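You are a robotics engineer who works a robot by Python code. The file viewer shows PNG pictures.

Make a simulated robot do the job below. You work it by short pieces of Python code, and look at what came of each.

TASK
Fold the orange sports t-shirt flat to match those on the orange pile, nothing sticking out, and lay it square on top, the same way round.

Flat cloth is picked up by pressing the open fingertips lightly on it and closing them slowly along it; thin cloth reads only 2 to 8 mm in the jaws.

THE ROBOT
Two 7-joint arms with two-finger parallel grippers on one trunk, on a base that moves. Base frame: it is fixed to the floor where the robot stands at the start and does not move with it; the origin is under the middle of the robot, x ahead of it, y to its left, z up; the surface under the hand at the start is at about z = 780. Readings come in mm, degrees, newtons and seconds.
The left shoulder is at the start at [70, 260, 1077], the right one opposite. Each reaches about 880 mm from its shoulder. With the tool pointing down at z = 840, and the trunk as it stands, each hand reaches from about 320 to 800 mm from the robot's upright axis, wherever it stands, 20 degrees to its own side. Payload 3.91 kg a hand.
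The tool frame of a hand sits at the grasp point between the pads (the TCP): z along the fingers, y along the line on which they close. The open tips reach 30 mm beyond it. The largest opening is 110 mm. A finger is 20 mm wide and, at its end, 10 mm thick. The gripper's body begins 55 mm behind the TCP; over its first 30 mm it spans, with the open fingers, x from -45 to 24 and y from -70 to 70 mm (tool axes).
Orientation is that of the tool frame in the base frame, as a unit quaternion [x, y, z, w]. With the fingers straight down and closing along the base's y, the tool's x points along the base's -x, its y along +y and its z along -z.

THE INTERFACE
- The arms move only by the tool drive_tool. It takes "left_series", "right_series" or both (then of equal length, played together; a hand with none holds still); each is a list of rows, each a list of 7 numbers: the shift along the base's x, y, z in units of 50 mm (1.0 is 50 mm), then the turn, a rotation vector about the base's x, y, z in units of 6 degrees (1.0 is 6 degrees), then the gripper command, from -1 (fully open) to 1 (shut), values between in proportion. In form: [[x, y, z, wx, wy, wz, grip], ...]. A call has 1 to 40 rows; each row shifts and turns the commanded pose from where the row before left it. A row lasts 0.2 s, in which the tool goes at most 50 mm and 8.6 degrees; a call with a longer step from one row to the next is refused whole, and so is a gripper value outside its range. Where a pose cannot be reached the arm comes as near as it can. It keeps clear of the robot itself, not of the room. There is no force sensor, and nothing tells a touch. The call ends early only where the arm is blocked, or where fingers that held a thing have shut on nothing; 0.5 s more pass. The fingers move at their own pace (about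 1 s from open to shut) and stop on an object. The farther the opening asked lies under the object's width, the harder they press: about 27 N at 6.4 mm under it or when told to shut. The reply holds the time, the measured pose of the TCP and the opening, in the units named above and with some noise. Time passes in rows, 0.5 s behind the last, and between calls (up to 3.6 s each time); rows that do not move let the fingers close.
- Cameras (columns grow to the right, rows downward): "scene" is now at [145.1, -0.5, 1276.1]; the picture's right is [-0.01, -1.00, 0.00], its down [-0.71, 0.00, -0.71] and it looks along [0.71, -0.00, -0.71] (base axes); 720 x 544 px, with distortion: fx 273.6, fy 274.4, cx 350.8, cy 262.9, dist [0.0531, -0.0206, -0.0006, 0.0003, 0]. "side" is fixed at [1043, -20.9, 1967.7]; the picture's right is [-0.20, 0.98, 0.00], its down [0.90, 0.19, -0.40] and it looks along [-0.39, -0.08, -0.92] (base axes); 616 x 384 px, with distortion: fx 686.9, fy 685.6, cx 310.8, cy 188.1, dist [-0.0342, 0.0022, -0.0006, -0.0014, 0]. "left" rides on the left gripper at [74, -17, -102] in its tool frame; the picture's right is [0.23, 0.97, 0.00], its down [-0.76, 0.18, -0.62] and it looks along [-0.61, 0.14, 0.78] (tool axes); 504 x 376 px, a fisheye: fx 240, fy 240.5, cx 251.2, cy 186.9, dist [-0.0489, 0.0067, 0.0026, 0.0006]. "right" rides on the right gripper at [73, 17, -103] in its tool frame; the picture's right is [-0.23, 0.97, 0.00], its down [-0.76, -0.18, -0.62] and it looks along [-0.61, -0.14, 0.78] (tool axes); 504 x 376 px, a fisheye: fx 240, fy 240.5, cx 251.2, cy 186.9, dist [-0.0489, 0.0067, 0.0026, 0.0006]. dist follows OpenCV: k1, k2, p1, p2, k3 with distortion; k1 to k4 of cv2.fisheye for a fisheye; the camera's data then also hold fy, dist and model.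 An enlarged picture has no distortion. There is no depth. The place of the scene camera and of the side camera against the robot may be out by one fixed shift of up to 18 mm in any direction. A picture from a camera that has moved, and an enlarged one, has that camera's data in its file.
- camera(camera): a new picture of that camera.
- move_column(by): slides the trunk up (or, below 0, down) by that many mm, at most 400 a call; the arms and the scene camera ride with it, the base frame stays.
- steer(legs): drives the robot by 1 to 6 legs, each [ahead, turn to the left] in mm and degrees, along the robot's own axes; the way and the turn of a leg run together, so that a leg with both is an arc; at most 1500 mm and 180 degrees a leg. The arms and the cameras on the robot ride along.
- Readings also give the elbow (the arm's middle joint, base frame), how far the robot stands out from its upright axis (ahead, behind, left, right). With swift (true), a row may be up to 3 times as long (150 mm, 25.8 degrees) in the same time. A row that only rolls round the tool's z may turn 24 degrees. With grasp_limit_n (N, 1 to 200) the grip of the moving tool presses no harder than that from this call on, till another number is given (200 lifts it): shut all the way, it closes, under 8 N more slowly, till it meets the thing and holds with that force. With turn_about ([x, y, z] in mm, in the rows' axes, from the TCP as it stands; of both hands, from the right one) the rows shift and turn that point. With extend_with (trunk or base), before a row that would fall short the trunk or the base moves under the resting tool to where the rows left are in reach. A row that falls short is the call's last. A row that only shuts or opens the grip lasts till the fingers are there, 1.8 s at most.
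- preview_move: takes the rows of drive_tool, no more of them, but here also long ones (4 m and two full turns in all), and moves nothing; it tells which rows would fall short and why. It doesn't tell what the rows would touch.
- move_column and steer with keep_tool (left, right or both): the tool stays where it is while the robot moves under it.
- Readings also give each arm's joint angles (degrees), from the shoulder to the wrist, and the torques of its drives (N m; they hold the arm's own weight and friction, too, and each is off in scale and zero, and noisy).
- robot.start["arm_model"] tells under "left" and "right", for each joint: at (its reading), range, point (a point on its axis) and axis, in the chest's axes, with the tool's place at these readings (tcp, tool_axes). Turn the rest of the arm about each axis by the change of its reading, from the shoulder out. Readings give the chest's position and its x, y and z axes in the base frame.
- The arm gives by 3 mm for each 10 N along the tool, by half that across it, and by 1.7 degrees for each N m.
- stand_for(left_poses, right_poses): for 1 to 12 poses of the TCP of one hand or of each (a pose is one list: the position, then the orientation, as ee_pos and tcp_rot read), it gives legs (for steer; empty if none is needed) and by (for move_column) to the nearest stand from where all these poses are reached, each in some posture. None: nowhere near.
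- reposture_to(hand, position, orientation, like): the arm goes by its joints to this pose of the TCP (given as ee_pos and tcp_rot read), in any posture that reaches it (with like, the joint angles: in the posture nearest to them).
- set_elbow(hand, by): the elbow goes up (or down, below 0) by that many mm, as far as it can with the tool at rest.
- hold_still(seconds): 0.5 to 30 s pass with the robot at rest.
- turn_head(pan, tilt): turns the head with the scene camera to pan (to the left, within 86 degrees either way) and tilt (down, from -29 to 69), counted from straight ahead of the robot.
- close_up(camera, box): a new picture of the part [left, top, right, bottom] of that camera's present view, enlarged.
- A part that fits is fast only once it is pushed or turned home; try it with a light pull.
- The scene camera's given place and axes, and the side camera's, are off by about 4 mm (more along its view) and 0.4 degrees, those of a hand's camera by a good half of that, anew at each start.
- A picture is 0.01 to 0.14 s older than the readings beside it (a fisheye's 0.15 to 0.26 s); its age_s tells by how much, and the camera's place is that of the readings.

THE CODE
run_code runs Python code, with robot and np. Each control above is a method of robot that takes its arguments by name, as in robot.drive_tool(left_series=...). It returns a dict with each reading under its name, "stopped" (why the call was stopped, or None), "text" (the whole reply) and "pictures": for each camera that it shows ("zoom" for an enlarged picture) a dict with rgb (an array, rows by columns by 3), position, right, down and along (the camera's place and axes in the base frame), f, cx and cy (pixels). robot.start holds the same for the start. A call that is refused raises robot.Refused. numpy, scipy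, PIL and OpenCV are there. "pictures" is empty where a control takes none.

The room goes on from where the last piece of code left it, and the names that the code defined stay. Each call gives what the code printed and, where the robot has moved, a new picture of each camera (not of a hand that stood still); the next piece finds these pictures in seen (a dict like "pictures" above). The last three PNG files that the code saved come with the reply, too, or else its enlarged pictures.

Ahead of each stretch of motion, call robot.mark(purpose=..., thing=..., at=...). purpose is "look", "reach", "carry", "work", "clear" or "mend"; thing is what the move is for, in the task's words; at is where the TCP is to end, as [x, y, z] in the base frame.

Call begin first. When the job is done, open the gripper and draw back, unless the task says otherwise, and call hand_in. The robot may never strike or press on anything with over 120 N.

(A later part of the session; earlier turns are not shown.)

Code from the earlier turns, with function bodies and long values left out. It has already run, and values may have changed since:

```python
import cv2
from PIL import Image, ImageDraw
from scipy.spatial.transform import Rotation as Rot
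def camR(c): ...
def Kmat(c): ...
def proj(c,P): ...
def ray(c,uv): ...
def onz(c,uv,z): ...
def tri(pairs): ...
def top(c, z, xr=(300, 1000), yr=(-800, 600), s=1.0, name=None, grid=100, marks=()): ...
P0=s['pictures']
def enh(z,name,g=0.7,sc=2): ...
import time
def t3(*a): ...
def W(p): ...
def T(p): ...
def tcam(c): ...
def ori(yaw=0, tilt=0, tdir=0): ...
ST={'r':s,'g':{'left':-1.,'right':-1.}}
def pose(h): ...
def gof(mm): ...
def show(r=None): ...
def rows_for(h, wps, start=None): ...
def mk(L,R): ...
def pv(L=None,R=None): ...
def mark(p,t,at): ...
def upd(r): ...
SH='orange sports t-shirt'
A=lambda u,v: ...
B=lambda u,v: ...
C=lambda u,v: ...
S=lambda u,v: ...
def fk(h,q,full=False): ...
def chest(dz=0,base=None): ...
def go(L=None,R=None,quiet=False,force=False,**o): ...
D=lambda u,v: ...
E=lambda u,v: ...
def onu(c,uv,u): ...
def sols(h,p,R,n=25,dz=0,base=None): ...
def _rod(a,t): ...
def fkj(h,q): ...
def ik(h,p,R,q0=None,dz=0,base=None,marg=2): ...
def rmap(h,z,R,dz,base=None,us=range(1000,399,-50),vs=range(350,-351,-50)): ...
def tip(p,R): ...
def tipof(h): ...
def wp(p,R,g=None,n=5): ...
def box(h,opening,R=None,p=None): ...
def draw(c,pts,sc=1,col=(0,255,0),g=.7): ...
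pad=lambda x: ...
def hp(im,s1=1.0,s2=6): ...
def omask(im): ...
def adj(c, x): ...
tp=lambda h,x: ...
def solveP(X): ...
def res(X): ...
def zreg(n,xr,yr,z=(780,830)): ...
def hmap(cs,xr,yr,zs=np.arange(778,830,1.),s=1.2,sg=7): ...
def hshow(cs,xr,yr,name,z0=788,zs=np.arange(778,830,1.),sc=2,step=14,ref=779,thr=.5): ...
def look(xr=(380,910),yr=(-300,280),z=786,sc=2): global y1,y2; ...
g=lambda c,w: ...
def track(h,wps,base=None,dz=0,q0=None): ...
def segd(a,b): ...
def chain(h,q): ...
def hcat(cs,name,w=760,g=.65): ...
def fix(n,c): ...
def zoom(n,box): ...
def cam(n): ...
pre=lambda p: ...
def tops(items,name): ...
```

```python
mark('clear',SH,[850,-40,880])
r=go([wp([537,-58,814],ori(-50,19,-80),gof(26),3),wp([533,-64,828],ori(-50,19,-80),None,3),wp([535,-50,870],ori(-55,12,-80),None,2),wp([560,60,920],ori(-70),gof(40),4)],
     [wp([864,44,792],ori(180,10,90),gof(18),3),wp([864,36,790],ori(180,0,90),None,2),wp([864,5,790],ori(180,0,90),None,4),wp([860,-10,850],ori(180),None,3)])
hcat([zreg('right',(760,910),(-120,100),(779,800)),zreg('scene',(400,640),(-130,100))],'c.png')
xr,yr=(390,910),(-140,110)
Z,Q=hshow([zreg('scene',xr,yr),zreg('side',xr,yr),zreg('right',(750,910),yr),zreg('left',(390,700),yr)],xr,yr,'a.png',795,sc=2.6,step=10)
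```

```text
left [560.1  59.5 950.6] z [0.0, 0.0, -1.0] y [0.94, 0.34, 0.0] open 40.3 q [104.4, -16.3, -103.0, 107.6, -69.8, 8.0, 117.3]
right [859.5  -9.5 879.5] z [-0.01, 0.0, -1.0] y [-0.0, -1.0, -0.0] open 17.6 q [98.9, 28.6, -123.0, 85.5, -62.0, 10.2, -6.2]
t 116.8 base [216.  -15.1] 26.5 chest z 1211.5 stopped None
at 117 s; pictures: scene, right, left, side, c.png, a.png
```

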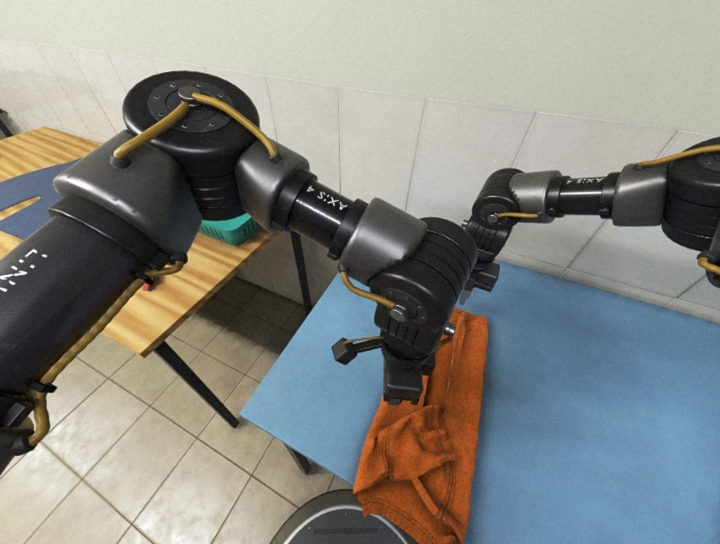

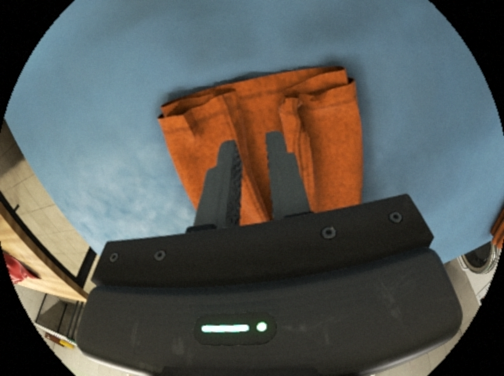

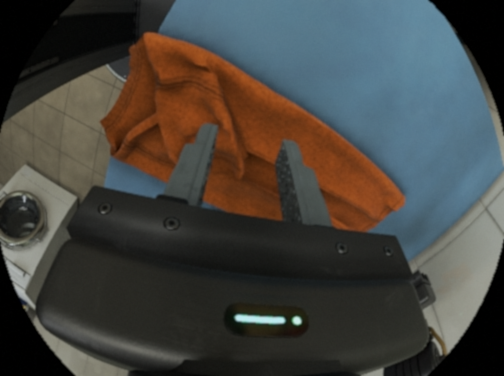

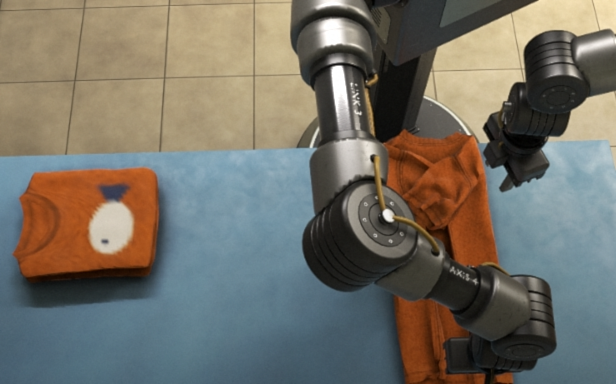

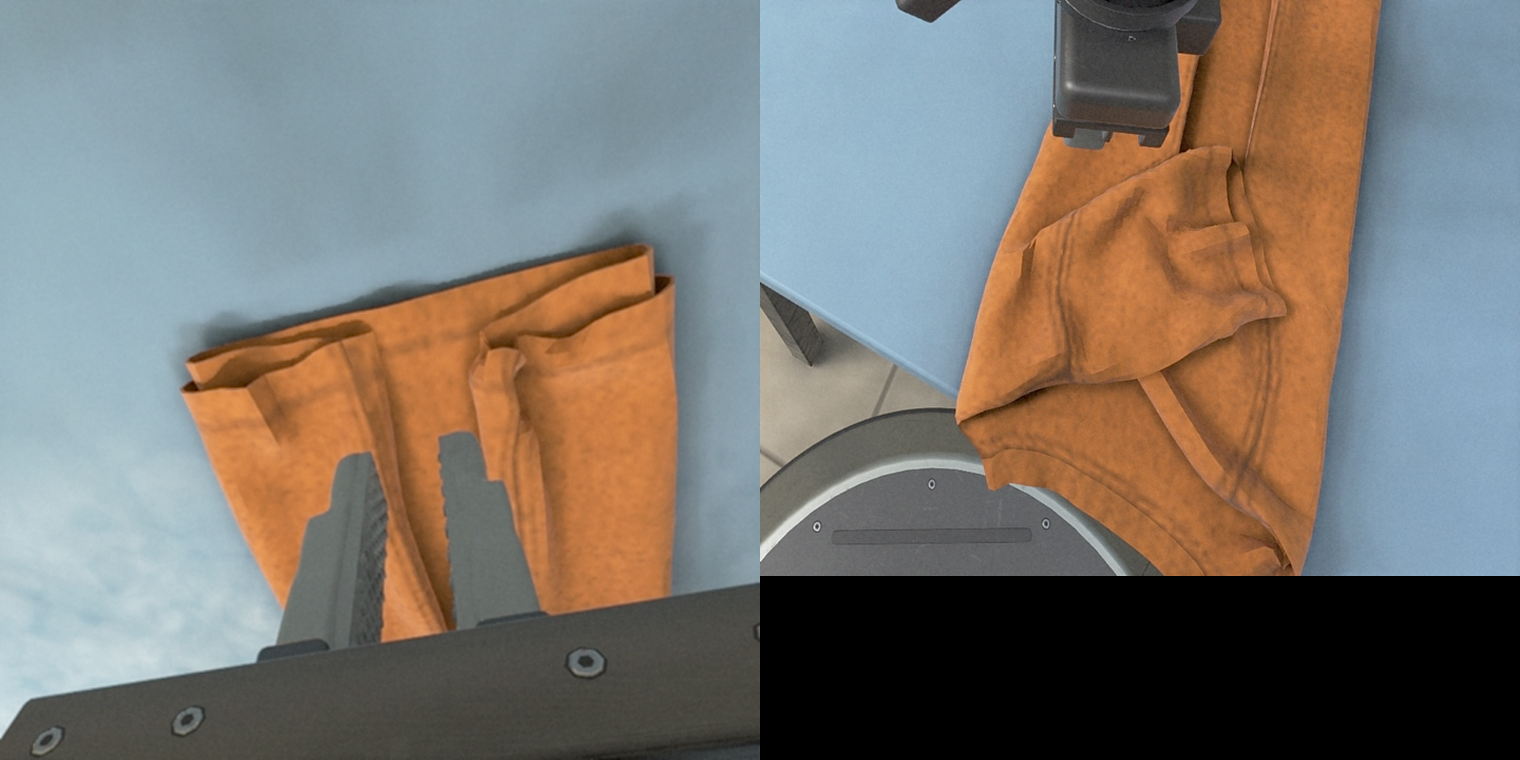

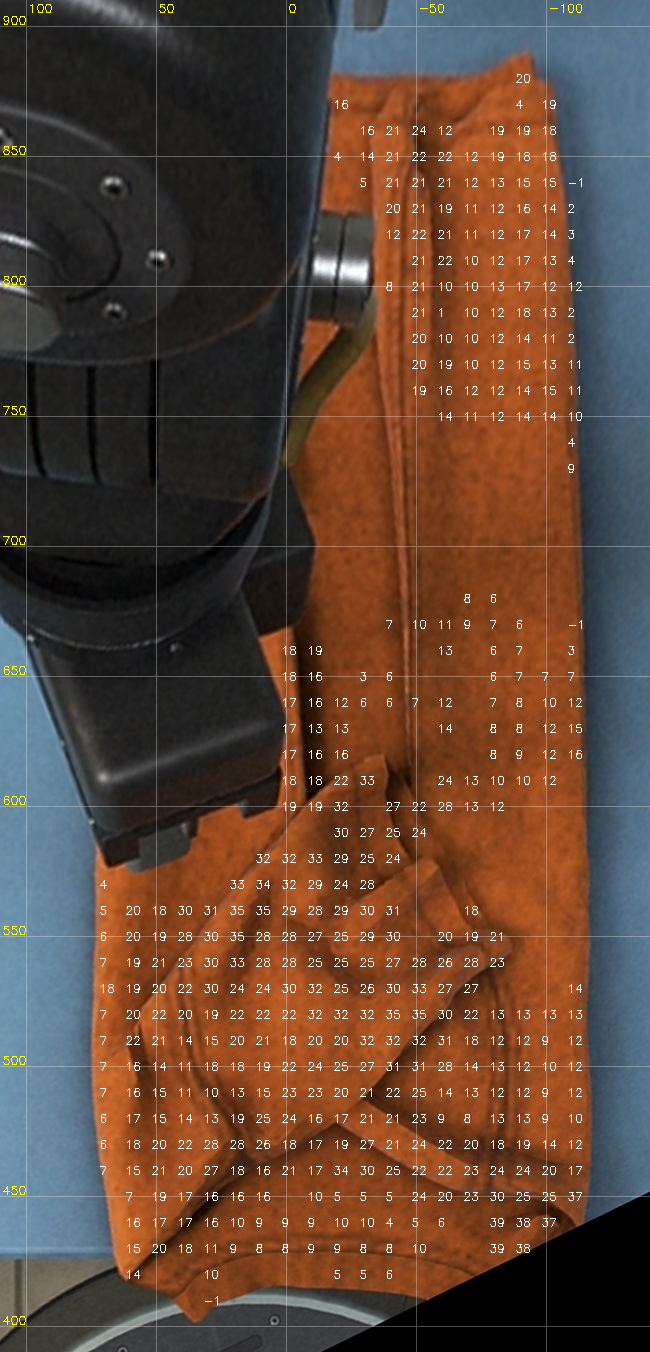

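```python
mark('work',SH,[850,-20,820])
r=go(None,[wp([850,-74,812],ori(180),gof(4),4),wp([850,-68,792],ori(180),None,2),wp([850,-22,790],ori(180),None,5),wp([855,-25,860],ori(170),gof(30),3)])
hcat([zreg('right',(760,910),(-120,100),(779,800)),zoom('left',[0,120,130,290])],'c.png')
c=cam('left');print(onz(c,[[75,190],[70,215],[20,165]],0),onz(c,[[75,190],[20,165]],850))
c=fix('right',tcam(P0['right']));print(onz(c,[[72,63],[50,27],[0,110]],0),onz(c,[[72,63],[50,27],[0,110]],850))
```

```text
left [559.9  59.6 950.6] z [0.0, 0.0, -1.0] y [0.94, 0.34, 0.0] open 40.3 q [104.4, -16.3, -102.9, 107.6, -69.8, 8.1, 117.4]
right [854.9 -25.2 890.3] z [0.01, -0.0, -1.0] y [-0.17, -0.98, 0.0] open 30.2 q [99.5, 31.9, -120.5, 89.4, -64.7, 7.9, 3.6]
t 120.1 base [216.  -15.1] 26.5 chest z 1210.9 stopped None
[[  -50.7 -1318.5     0. ]
 [  -96.5 -1677.9     0. ]
 [ -701.8 -1439.2     0. ]] [[ 409.2 -155.4  850. ]
 [ 283.4 -178.7  850. ]]
[[  -42.1 -1349.1     0. ]
 [ -393.1 -1355.1     0. ]
 [ -438.3 -2386.9     0. ]] [[ 285.4 -670.3  850. ]
 [ 174.3 -672.2  850. ]
 [ 159.9 -998.9  850. ]]
at 120 s; pictures: scene, right, side, c.png
```

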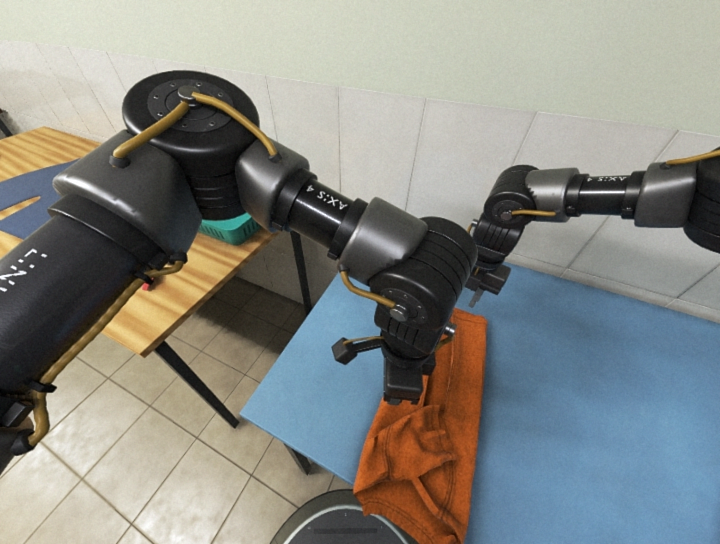

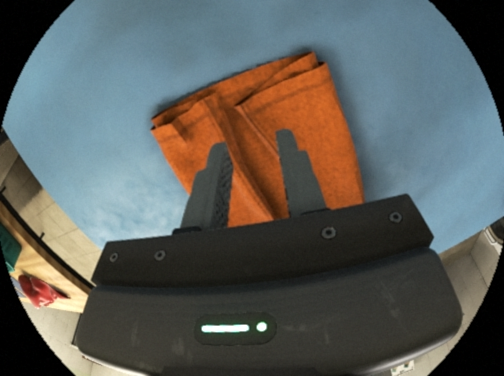

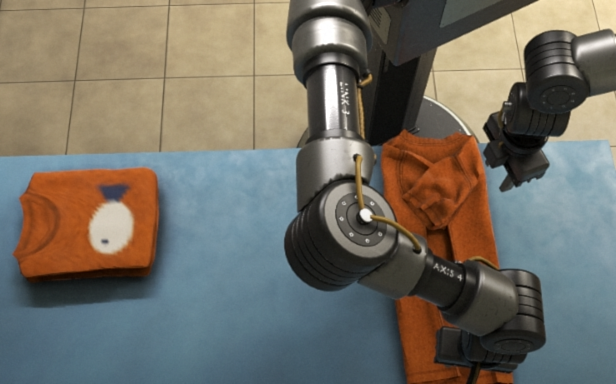

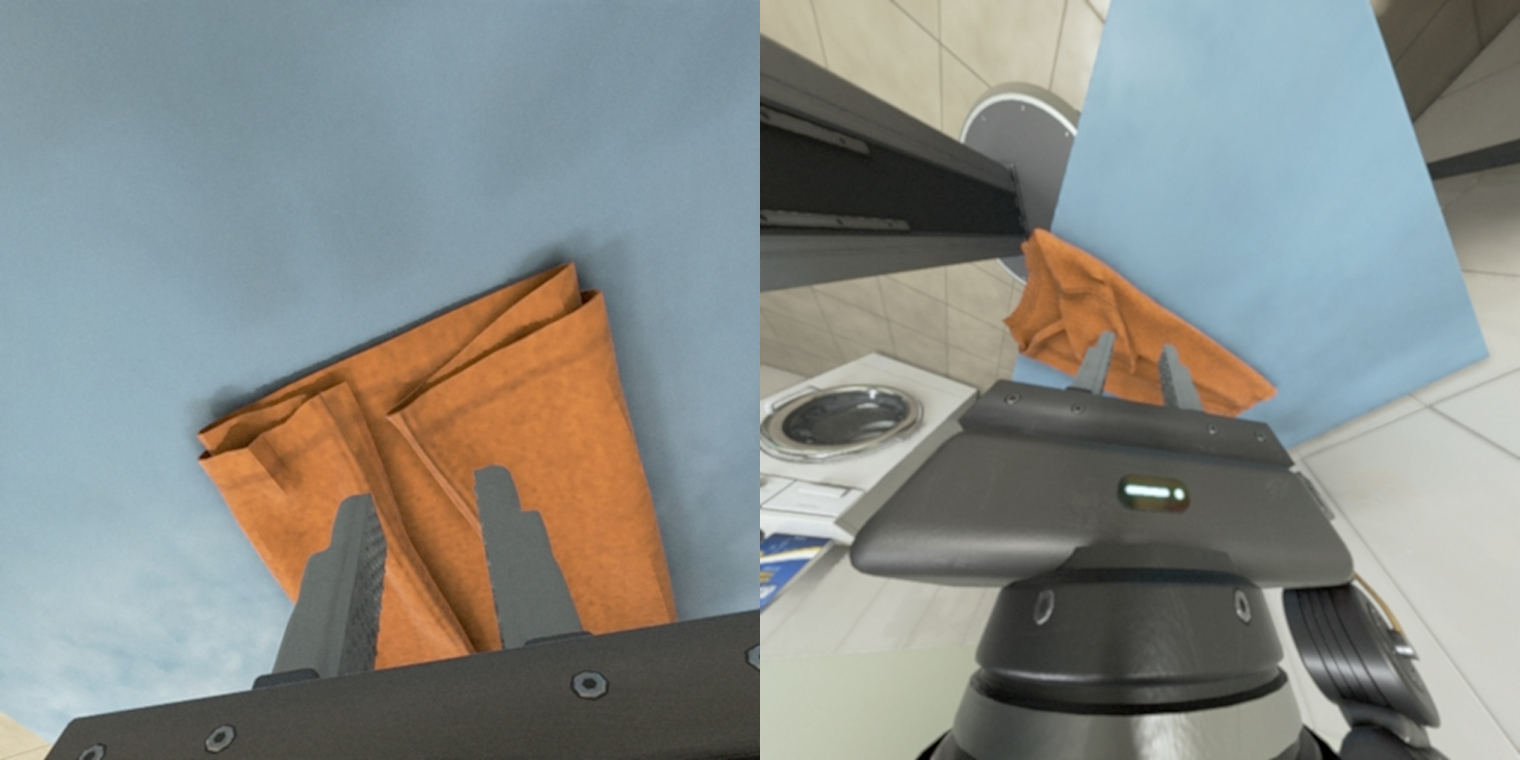

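```python
def test(L,R,base,dz=0,qL=None,qR=None):
    a,qa=track('left',L,base,dz,qL);b,qb=track('right',R,base,dz,qR)
    return a,b,min(segd(chain('left',x),chain('right',y)) for x,y in zip(qa,qb)),qa,qb
print('hem pinch')
for u0 in (230,250,270):
    P_=[(868,781,-7),(850,850,0),(780,930,0),(660,975,0)]
    o=test([wp([u,55,z],ori(-90,t,0)) for u,z,t in P_],[wp([u,-80,z],ori(90,t,0)) for u,z,t in P_],(u0,-8,0));print(u0,np.round(o[:3]))
print('fold end, pickup')
for u0 in (0,-50,-100,-150):
  for dz in (0,-100):
    P_=[(620,970,10),(520,900,25),(450,808,35),(420,790,55),(450,860,45),(560,980,10),(560,1050,0)]
    o=test([wp([u,55,z],ori(-90,t,0)) for u,z,t in P_],[wp([u,-80,z],ori(90,t,0)) for u,z,t in P_],(u0,-8,0),dz);print(u0,dz,np.round(o[:3]))
print('pile')
for tl in (45,):
  P_=[(-520,1045,0),(-640,930,tl*.6),(-722,858,tl),(-770,865,tl)]
  L=[wp([663,v,z],ori(-180,t,90)) for v,z,t in P_];R=[wp([527,v,z],ori(0,t,90)) for v,z,t in P_]
  for hd in (-35,-50,-65,-80):
    for u0 in (150,220):
      print(tl,hd,u0,'  '.join('%d:%3.0f/%3.0f d%3.0f'%(v0,*test(L,R,(u0,v0,hd),0,[110,5,-120,80,-65,25,20],[110,5,-120,80,-65,25,140])[:3]) for v0 in (-300,-400,-500,-600,-700)))
```

```text
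hem pinch
230 [ 6.  4. 75.]
250 [ 0.  0. 90.]
270 [  0.   0. 102.]
fold end, pickup
0 0 [56. 56. 47.]
0 -100 [58. 58. 57.]
-50 0 [33. 35. 19.]
-50 -100 [34. 34. 43.]
-100 0 [17. 23.  8.]
-100 -100 [15. 14. 46.]
-150 0 [28. 27. 62.]
-150 -100 [45. 44. 45.]
pile
45 -35 150 -300:194/  0 d 95  -400:137/  0 d 80  -500: 80/ 45 d 86  -600: 36/115 d 89  -700: 13/192 d 99
45 -35 220 -300:189/  7 d104  -400:136/ 30 d 90  -500: 88/ 54 d 89  -600: 30/116 d 86  -700: 47/190 d 93
45 -50 150 -300:138/ 12 d 77  -400: 87/ 49 d 92  -500: 45/ 98 d 97  -600: 45/161 d103  -700:137/261 d115
45 -50 220 -300:127/  0 d 85  -400: 74/ 19 d 90  -500: 41/ 90 d 94  -600: 74/166 d102  -700:143/245 d110
45 -65 150 -300: 99/ 71 d132  -400: 55/109 d138  -500: 76/153 d139  -600:164/213 d161  -700:247/322 d188
45 -65 220 -300: 87/ 32 d 92  -400: 41/ 73 d 90  -500: 87/123 d 99  -600:163/222 d118  -700:242/293 d150
45 -80 150 -300: 68/138 d211  -400:111/167 d201  -500:191/204 d168  -600:263/242 d153  -700: 94/286 d117
45 -80 220 -300: 55/ 93 d180  -400: 95/122 d183  -500:177/161 d185  -600:252/202 d185  -700: 74/251 d181
at 120 s; pictures: none, as the robot has not moved
```

```python
b=ST['r']['robot x, y, heading'];B0=T([b[0],b[1],0]);hd=b[2]-13.4;Rb=Rot.from_euler('z',hd,degrees=True)
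def lean(R,a): return R*Rot.from_euler('y',-a,degrees=True)   # fingers toward the tool's -x (inward), about the closing line
print(lean(ori(-90),20).as_matrix()[:,2]*10,lean(ori(90),20).as_matrix()[:,2]*10)
for sep,ln in ((170,0),(150,0),(135,0),(120,0),(135,8),(135,15)):
    L=[wp(B0+Rb.apply([560,sep/2,900]),Rb*lean(ori(-90),ln),None,10)];R=[wp(B0+Rb.apply([560,-sep/2,900]),Rb*lean(ori(90),ln),None,10)]
    print(sep,ln,np.round(test(L,R,None)[:3]),end=' ');pv(L,R)
```

```text
[ 0.  -3.4 -9.4] [ 0.   3.4 -9.4]
170 0 [  0.   0. 163.] every row is in reach
150 0 [  0.   0. 143.] every row is in reach
135 0 [  0.   0. 128.] every row is in reach
120 0 [  0.   0. 113.] every row is in reach
135 8 [  0.   0. 143.] every row is in reach
135 15 [  0.   0. 151.] every row is in reach
at 120 s; pictures: scene, side
```

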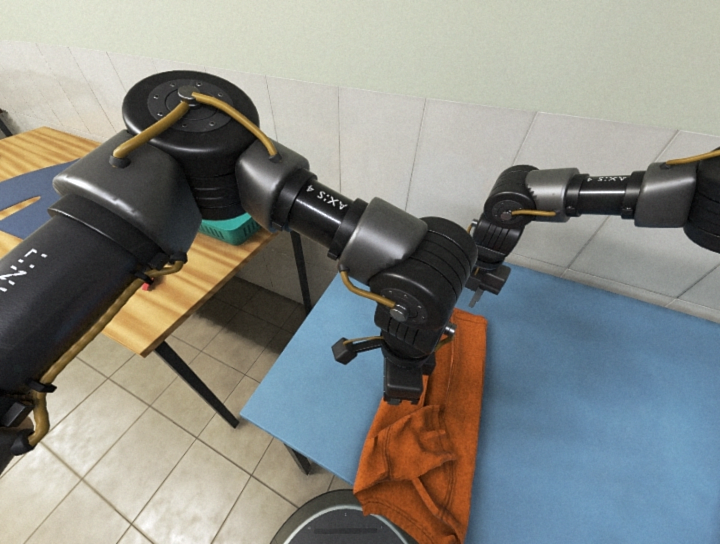

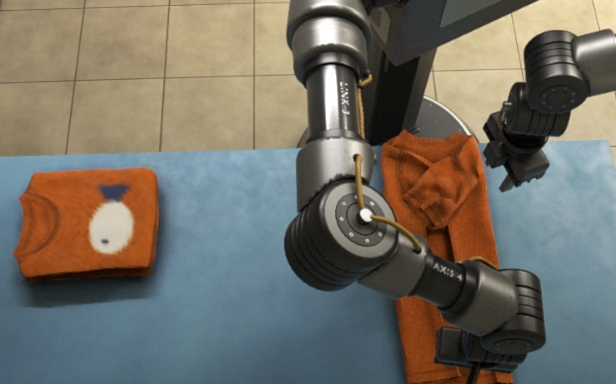

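```python
L=[wp(B0+Rb.apply([560,20,900]),Rb*ori(-90),None,10)];R=[wp(B0+Rb.apply([560,-20,900]),Rb*ori(90),None,10)];pv(L,R)
def spheres(h,q):
    p,Q,J,P=fkj(h,q);A=J[3:].T/200*180/np.pi;S=[]
    a5=(P[5]-P[4])/np.linalg.norm(P[5]-P[4])
    for t in (0,.25,.5,.75): S.append([*(P[2]+(P[3]-P[2])*t),58])
    S.append([*P[3],85])
    for t in (.3,.5,.7): S.append([*(P[3]+(P[4]-P[3])*t),48])
    S.append([*(P[4]),62]);S.append([*(P[4]-a5*20),55])
    for t in (-18,18): S.append([*(P[5]+A[5]*t),50])
    S.append([*P[6],48]);S.append([*(p-Q[:,2]*108),42])
    for y in (-48,0,48): S.append([*(p+Q@[0,y,-75]),30])
    S.append([*(p+Q@[-30,0,-80]),24]);S.append([*(p+Q@[78,-17 if h=='left' else 17,-110]),22])
    for z in (-40,-10,20): S.append([*(p+Q@[0,0,z]),16])
    return np.array(S)
def clear(qa,qb):
    A,B=spheres('left',qa),spheres('right',qb);return (np.linalg.norm(A[:,None,:3]-B[None,:,:3],axis=2)-A[:,None,3]-B[None,:,3]).min()
def overlay(n,name,sc=2):
    c=cam(n);im=cv2.resize((255*(c['rgb']/255.)**.55).astype(np.uint8),None,fx=sc,fy=sc);cc,Rc=chest()
    for h in ('left','right'):
        for sp in spheres(h,ST['r'][h+'_joint angles']):
            C=cc+Rc@sp[:3];d=C-c['position'];d/=np.linalg.norm(d);e1=np.cross(d,[0,0,1.]);e1/=np.linalg.norm(e1);e2=np.cross(d,e1);t=np.linspace(0,6.283,40)[:,None]
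            q=proj(c,C+sp[3]*(np.cos(t)*e1+np.sin(t)*e2))
            if np.isfinite(q).all() and abs(q).max()<3000: cv2.polylines(im,[(q*sc).astype(np.int32)],True,(0,255,0),1)
    Image.fromarray(im).save(name)
overlay('scene','a.png');overlay('side','b.png')
```

```text
right hand would fall short: row 8, 9, 10 (row 8: the arm would meet the other arm; short by 21.0 mm and 4.0 degrees; another posture of the arm reaches the last pose; with extend_with the robot looks for a place from which the rows are in reach)
at 120 s; pictures: scene, side, a.png, b.png
```

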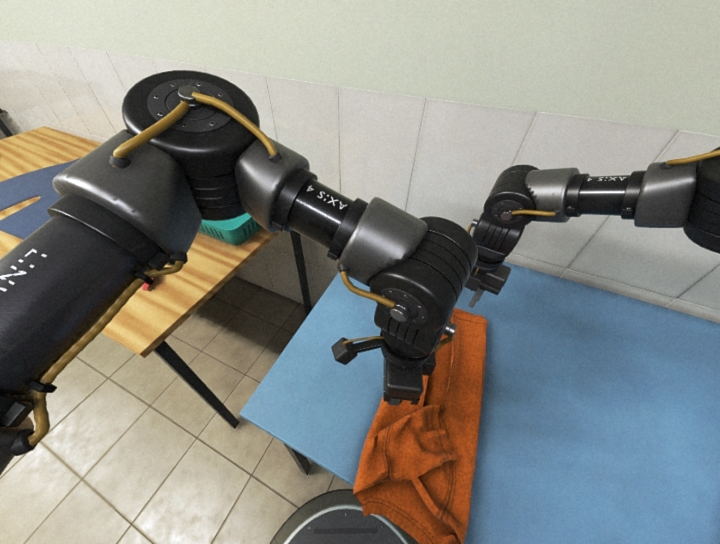

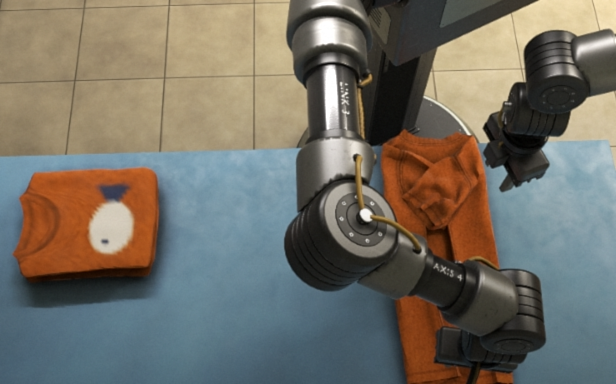

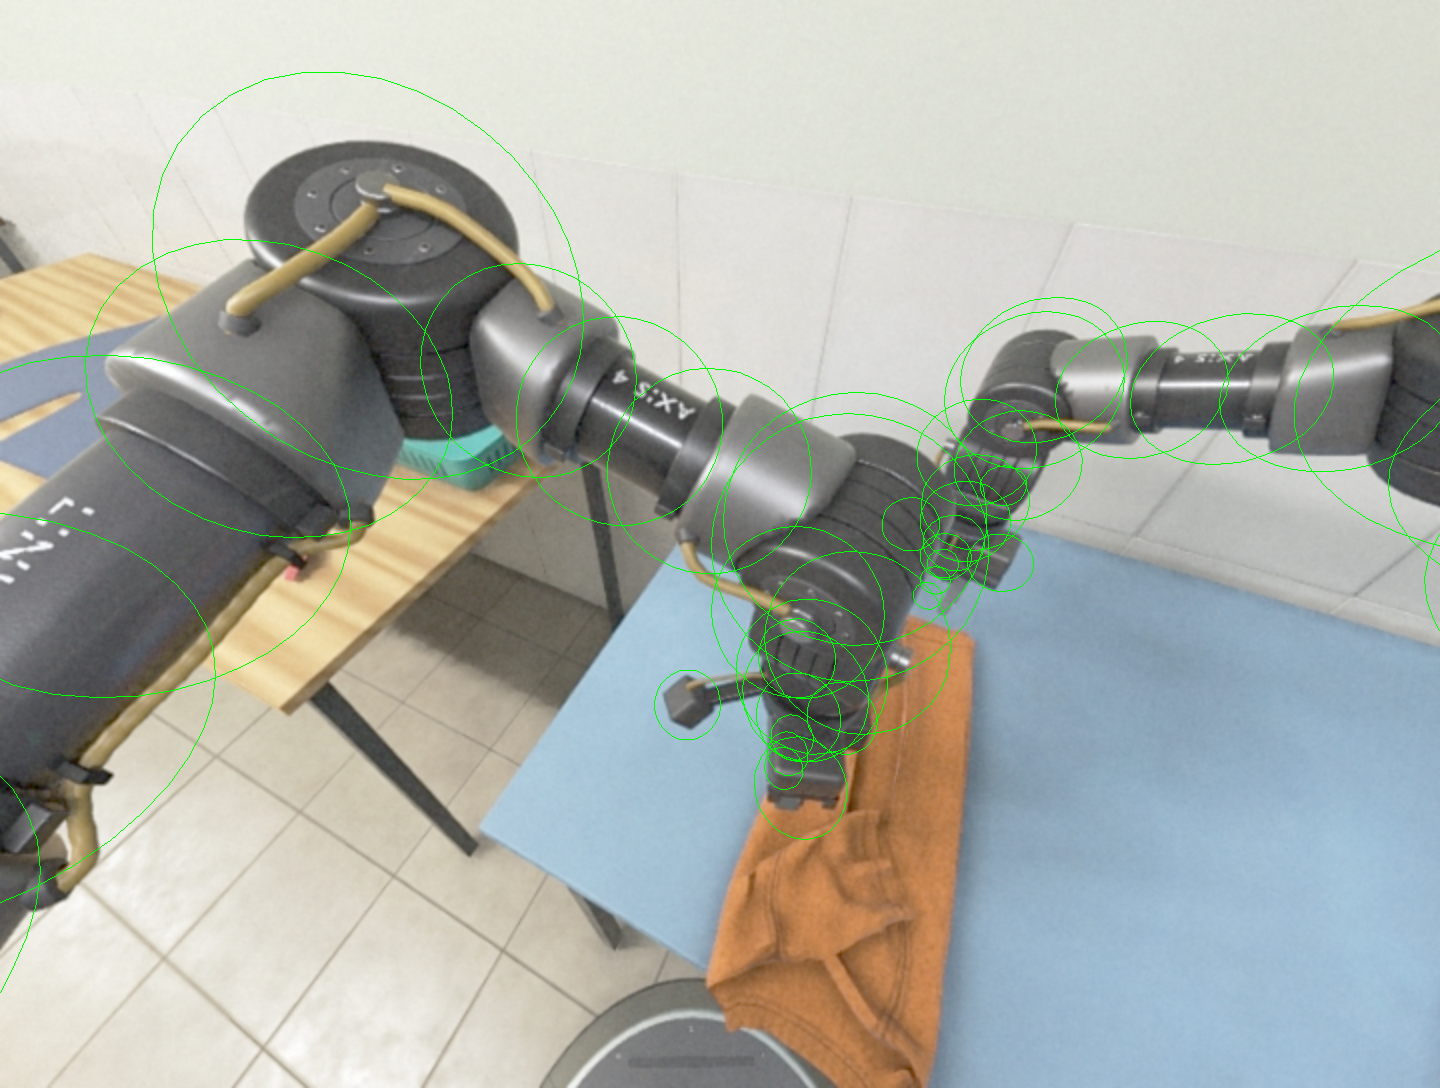

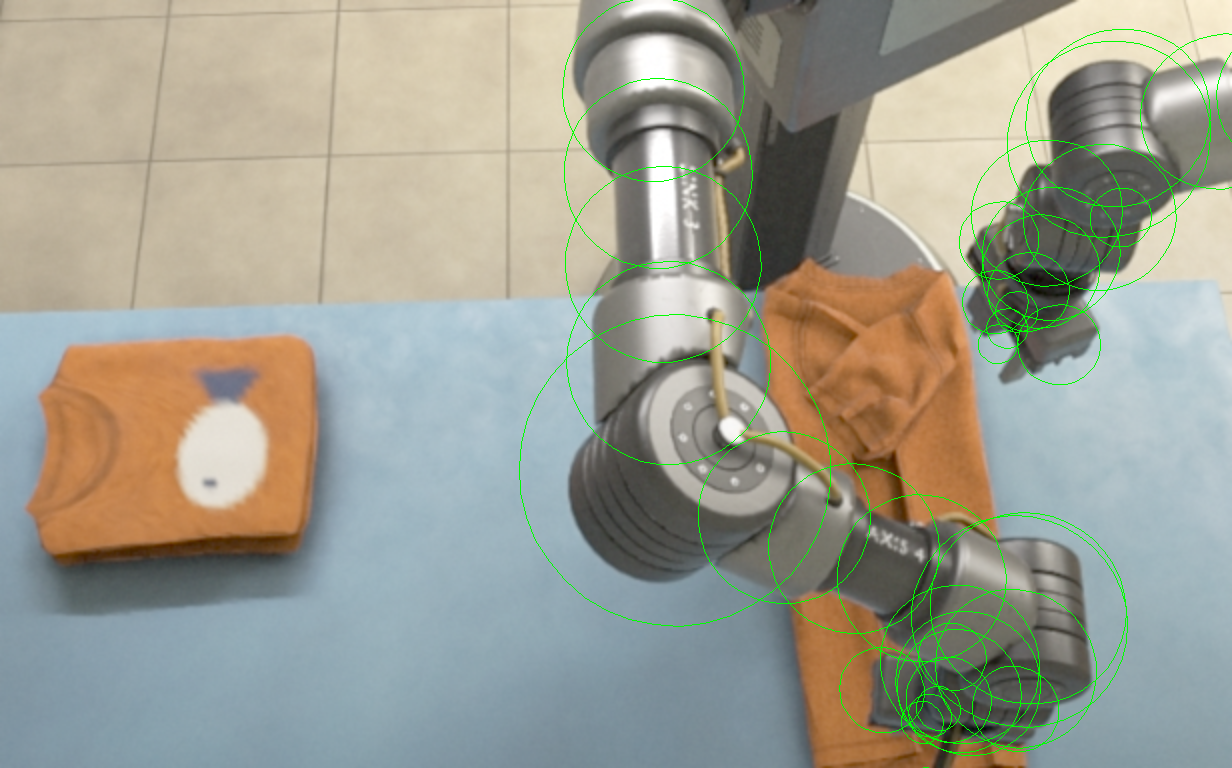

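```python
_sph=spheres
def spheres(h,q):
    S=_sph(h,q);S[:4,3]=46;S[4,3]=66;S[5:8,3]=38;S[8,3]=46;S[9,3]=42;S[10:12,3]=37;S[12,3]=37;S[13,3]=36;return S
def test(L,R,base,dz=0,qL=None,qR=None):
    a,qa=track('left',L,base,dz,qL);b,qb=track('right',R,base,dz,qR)
    return a,b,min(clear(x,y) for x,y in zip(qa,qb)),qa,qb
qL0=[100,5,-118,80,-60,10,20];qR0=[100,5,-118,100,-60,0,130]
def pl_(v,z,t,lL,lR): return wp([667,v,z],lean(ori(-180,t,90),lL)),wp([523,v,z],lean(ori(0,t,90),lR))
import itertools
t0=time.time();res_=[]
for hd_,u0,v0 in itertools.product((-20,-30,-40,-50,-60),(160,210,260),(-250,-320,-390,-460,-530,-600)):
    row=[]
    for v,z,t in ((-525,1040,0),(-630,945,10),(-722,858,20),(-722,858,35)):
        l,r_=pl_(v,z,t,0,8);a,b_,c,_,_=test([l],[r_],(u0,v0,hd_),0,qL0,qR0);row.append((max(a,b_),c))
    ok=''.join('#' if e<1 and c>5 else ('c' if e<1 else '.') for e,c in row)
    if ok[2]!='.' or ok[0]=='#' and ok[1]=='#': print(hd_,u0,v0,ok,[(round(e),round(c)) for e,c in row])
print(time.time()-t0)
```

```text
-30 160 -530 ..#. [(53, 35), (21, 38), (0, 43), (26, 40)]
-30 160 -600 ..## [(93, 63), (30, 31), (0, 52), (0, 32)]
-30 210 -530 ..#. [(73, 13), (45, 24), (0, 44), (23, 46)]
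-30 260 -530 ..#. [(97, -5), (68, 16), (0, 43), (22, 54)]
-40 160 -320 ##.. [(0, 52), (0, 52), (55, 52), (102, 69)]
-40 160 -460 .##. [(29, 55), (0, 52), (0, 51), (38, 5)]
-40 160 -530 .##. [(76, 80), (0, 52), (0, 52), (1, 40)]
-40 160 -600 ..## [(126, 111), (25, 52), (0, 52), (0, 52)]
-40 210 -460 ..#. [(41, 31), (5, 49), (0, 52), (19, 35)]
-40 210 -530 ..## [(78, 61), (21, 38), (0, 52), (0, 43)]
-40 210 -600 ..## [(126, 108), (33, 36), (0, 52), (0, 52)]
-40 260 -460 ..#. [(65, 11), (26, 37), (0, 52), (18, 47)]
-40 260 -530 ..## [(92, 48), (45, 26), (0, 52), (0, 46)]
-40 260 -600 ..## [(134, 105), (56, 17), (1, 51), (0, 52)]
-50 160 -250 ##.. [(0, 52), (0, 48), (67, 32), (109, 31)]
-50 160 -320 ##.. [(0, 52), (0, 52), (28, 27), (85, 26)]
-50 160 -390 .##. [(23, 65), (0, 52), (0, 46), (37, 27)]
-50 160 -460 .##. [(66, 94), (0, 52), (0, 52), (8, 35)]
-50 160 -530 ..## [(115, 137), (23, 64), (0, 52), (0, 52)]
-50 160 -600 ..## [(168, 162), (66, 92), (0, 52), (0, 52)]
-50 210 -250 ##.. [(0, 52), (0, 52), (53, 42), (99, 65)]
-50 210 -320 ##.. [(0, 52), (0, 52), (16, 19), (62, 28)]
-50 210 -390 .##. [(8, 54), (0, 51), (0, 52), (27, 28)]
-50 210 -460 .### [(54, 78), (0, 51), (0, 52), (0, 40)]
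-50 210 -530 ..## [(105, 126), (7, 54), (0, 52), (0, 52)]
-50 210 -600 ..## [(158, 166), (51, 74), (0, 52), (0, 52)]
-50 260 -250 ##.. [(0, 52), (0, 52), (48, 61), (94, 79)]
-50 260 -390 .##. [(27, 34), (0, 52), (0, 52), (20, 19)]
-50 260 -460 ..## [(57, 63), (2, 50), (0, 52), (0, 47)]
-50 260 -530 ..## [(103, 112), (21, 39), (0, 52), (0, 52)]
-50 260 -600 ..## [(155, 173), (49, 70), (0, 52), (0, 52)]
-60 160 -320 .##. [(29, 75), (0, 52), (0, 31), (46, 22)]
-60 160 -390 .##. [(59, 97), (0, 52), (0, 52), (16, 31)]
-60 160 -460 ..## [(94, 132), (30, 74), (0, 52), (0, 49)]
-60 160 -530 ..## [(134, 119), (65, 102), (0, 52), (0, 52)]
-60 210 -250 ##.. [(0, 52), (0, 52), (30, 27), (85, 15)]
-60 210 -320 .##. [(3, 54), (0, 52), (0, 46), (36, 30)]
-60 210 -390 .##. [(38, 81), (0, 52), (0, 52), (5, 32)]
-60 210 -460 ..## [(75, 123), (4, 54), (0, 52), (0, 52)]
-60 210 -530 ..## [(119, 128), (41, 81), (0, 52), (0, 52)]
-60 260 -250 ##.. [(0, 52), (0, 52), (21, 34), (76, -9)]
-60 260 -320 ###. [(0, 52), (0, 52), (0, 52), (28, 31)]
-60 260 -390 .### [(31, 70), (0, 52), (0, 52), (0, 37)]
-60 260 -460 .### [(71, 111), (0, 52), (0, 52), (0, 52)]
-60 260 -530 ..## [(109, 144), (29, 78), (0, 51), (0, 52)]
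-60 260 -600 ..## [(155, 130), (75, 130), (0, 52), (0, 52)]
4.748278856277466
at 120 s; pictures: none, as the robot has not moved
```

```python
for tl in (40,50,60,70):
  for dz in (0,-120,-240):
    row=[]
    for u0 in (0,-50,-100,-150,-200,-250,-300):
        P_=[(450,860,20),(430,830,tl*.7),(420,790,tl)]
        a,b_,c,qa,qb=test([wp([u,55,z],lean(ori(-90,t,0),5)) for u,z,t in P_],[wp([u,-85,z],lean(ori(90,t,0),5)) for u,z,t in P_],(u0,-15,0),dz)
        row.append('%d:%3.0f c%3.0f'%(u0,max(a,b_),c))
    print(tl,dz,' | '.join(row))
print(qa[-1])
```

```text
40 0 0:  5 c-42 | -50:  0 c -7 | -100:  0 c 51 | -150:  0 c 51 | -200:  0 c 51 | -250:  0 c 51 | -300:  0 c 51
40 -120 0:  5 c-20 | -50:  0 c -1 | -100:  0 c 39 | -150:  0 c 51 | -200:  0 c 51 | -250:  0 c 51 | -300:  0 c 51
40 -240 0: 21 c 10 | -50:  0 c 49 | -100:  0 c 51 | -150:  0 c 51 | -200:  0 c 51 | -250:  0 c 51 | -300:  0 c 48
50 0 0: 57 c-32 | -50: 22 c-81 | -100:  0 c -7 | -150:  0 c 51 | -200:  0 c 51 | -250:  0 c 51 | -300:  0 c 51
50 -120 0: 37 c-26 | -50: 25 c -5 | -100:  0 c-21 | -150:  0 c 33 | -200:  0 c 51 | -250:  0 c 51 | -300:  0 c 51
50 -240 0: 40 c-47 | -50:  8 c -7 | -100:  0 c 21 | -150:  0 c 51 | -200:  0 c 51 | -250:  0 c 51 | -300:  0 c 48
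60 0 0: 70 c-65 | -50: 51 c-76 | -100: 16 c-29 | -150:  0 c 44 | -200:  0 c 51 | -250:  0 c 51 | -300:  0 c 51
60 -120 0: 68 c-23 | -50: 43 c-26 | -100: 19 c-40 | -150:  0 c-36 | -200:  0 c 45 | -250:  0 c 51 | -300:  0 c 51
60 -240 0: 60 c-60 | -50: 28 c-32 | -100:  2 c-27 | -150:  0 c -3 | -200:  0 c 45 | -250:  0 c 51 | -300:  0 c 48
70 0 0:101 c-79 | -50: 82 c-87 | -100: 15 c-32 | -150:  0 c 20 | -200:  3 c 48 | -250:  0 c 51 | -300:  0 c 51
70 -120 0:102 c-22 | -50: 80 c-27 | -100: 66 c-31 | -150: 35 c-80 | -200:  0 c-40 | -250:  0 c 51 | -300:  0 c 51
70 -240 0: 86 c-65 | -50: 56 c-38 | -100: 33 c-19 | -150: 12 c-27 | -200:  0 c-20 | -250:  0 c 51 | -300:  0 c 48
[ 109.6    6.  -130.7   99.2  -42.   -56.2   84.3]
at 120 s; pictures: none, as the robot has not moved
```

```python
mark('reach',SH,[870,55,880])
upd(robot.steer(legs=[[42,-26.5]]))
r=go([wp([868,58,870],ori(-90,-6,0),gof(44),9)],[wp([868,-78,870],ori(90,-6,0),gof(44),9)])
xr,yr=(390,910),(-140,120)
top(zreg('scene',xr,yr),790,xr,yr,2.4,'a.png',50)
tops([(zreg('left',(820,910),(0,110),(779,800)),788,(820,910),(0,110),6),(zreg('right',(820,910),(-125,-15),(779,800)),788,(820,910),(-125,-15),6)],'b.png')
```

```text
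left [599.  -89.3 950.6] z [0.0, 0.0, -1.0] y [0.99, -0.11, 0.0] open 40.3 q [104.4, -16.3, -102.9, 107.5, -69.8, 8.1, 117.3]
right [ 826.  -294.2  890. ] z [0.01, -0.0, -1.0] y [-0.59, -0.81, -0.0] open 30.2 q [99.5, 31.9, -120.4, 89.5, -64.7, 7.9, 3.7]
t 122.2 base [259.1  -4.3] 0.6 chest z 1211.0 stopped None
left [871.1  58.3 900.1] z [-0.1, 0.0, -0.99] y [0.99, 0.0, -0.1] open 43.1 q [97.5, -6.9, -128.0, 53.5, -64.5, 33.7, 63.3]
right [871.3 -78.7 900.7] z [-0.11, -0.0, -0.99] y [-0.99, 0.0, 0.11] open 45.1 q [94.8, -3.3, -118.8, 52.2, -72.8, 26.5, 57.2]
t 125.6 base [259.2  -4.2] 0.6 chest z 1211.0 stopped None
at 126 s; pictures: scene, right, left, side, a.png, t.png, b.png
```

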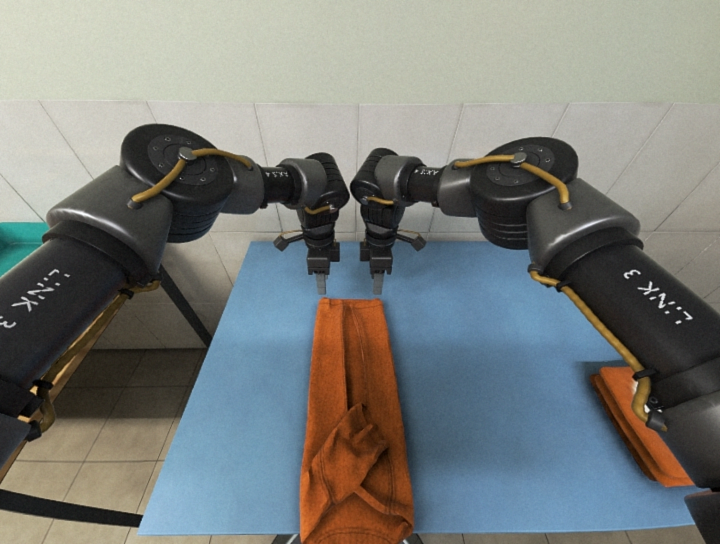

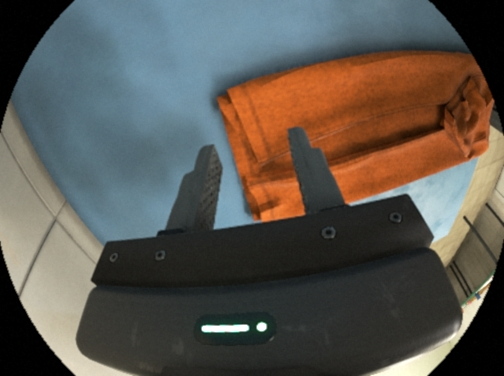

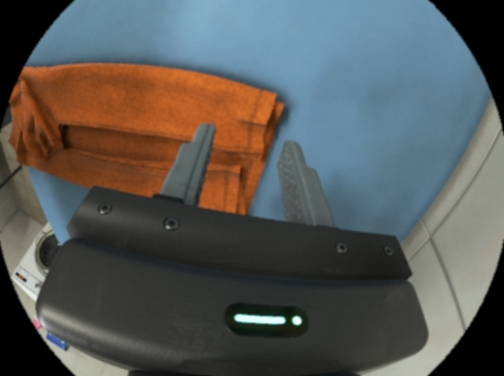

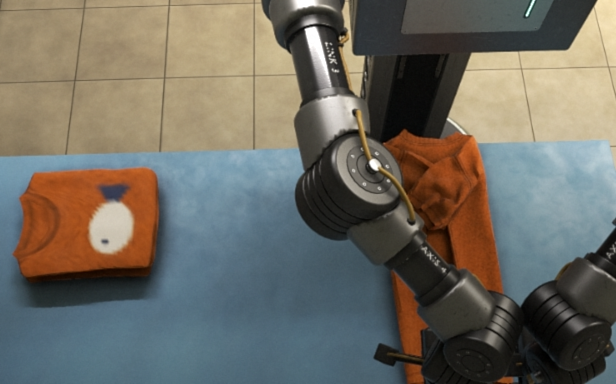

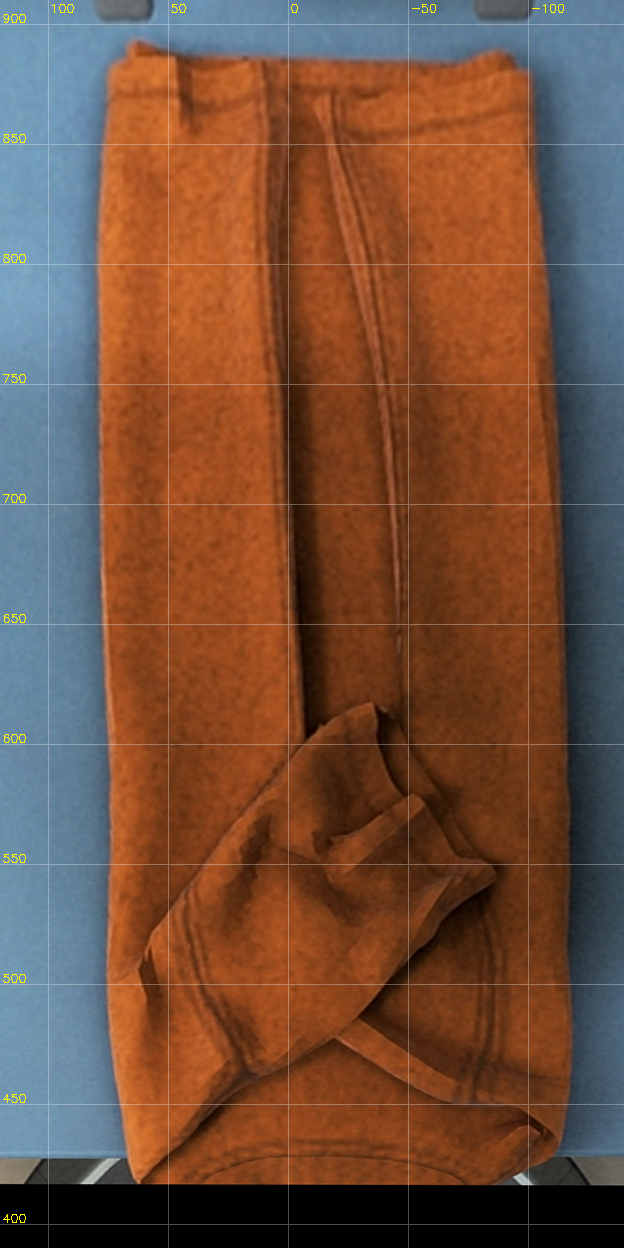

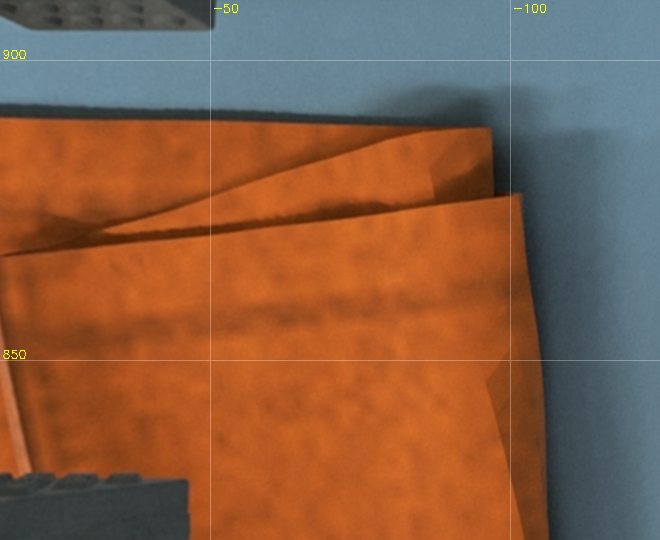

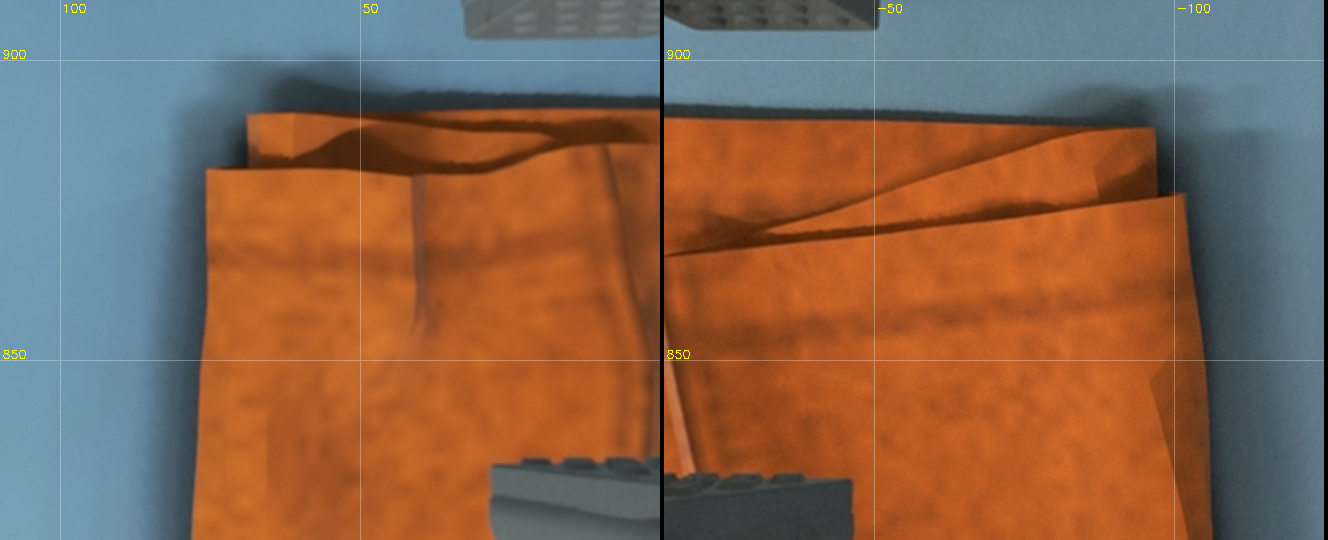

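```python
RL,RR=ori(-90,-6,0),ori(90,-6,0)
mark('reach',SH,[875,57,813])
r=go([wp([873,57,806],RL,None,3),wp([873,57,783],RL,None,3),(None,None,None,1),wp([854,57,782.5],RL,1,8),(None,None,1,1)],
     [wp([872,-80,806],RR,None,3),wp([872,-80,783],RR,None,3),(None,None,None,1),wp([853,-80,782.5],RR,1,8),(None,None,1,1)])
mark('work',SH,[830,57,890])
r=go([wp([835,57,860],ori(-90),None,4)],[wp([834,-80,860],ori(90),None,4)])
hcat([zoom('left',[170,60,330,210]),zoom('right',[170,60,330,210])],'a.png')
```

```text
left [857.3  56.9 814.9] z [-0.1, -0.01, -1.0] y [1.0, 0.0, -0.1] open 6.7 q [88.0, -7.0, -128.1, 50.2, -60.3, 26.9, 62.9]
right [855.4 -80.  814.4] z [-0.1, -0.0, -0.99] y [-0.99, 0.0, 0.1] open 4.5 q [85.9, -3.2, -119.9, 50.5, -67.1, 20.1, 57.8]
t 129.1 base [259.1  -4.3] 0.6 chest z 1211.0 stopped None
left [835.6  56.6 886.8] z [-0.01, 0.01, -1.0] y [1.0, -0.0, -0.01] open 4.5 q [96.9, 0.7, -118.7, 73.1, -64.7, 15.1, 73.5]
right [834.9 -80.2 887.5] z [-0.0, 0.0, -1.0] y [-1.0, -0.0, 0.0] open 4.2 q [94.3, 5.1, -112.1, 74.9, -70.0, 9.8, 70.9]
t 130.6 base [259.1  -4.3] 0.6 chest z 1211.2 stopped None
at 131 s; pictures: scene, right, left, side, a.png
```

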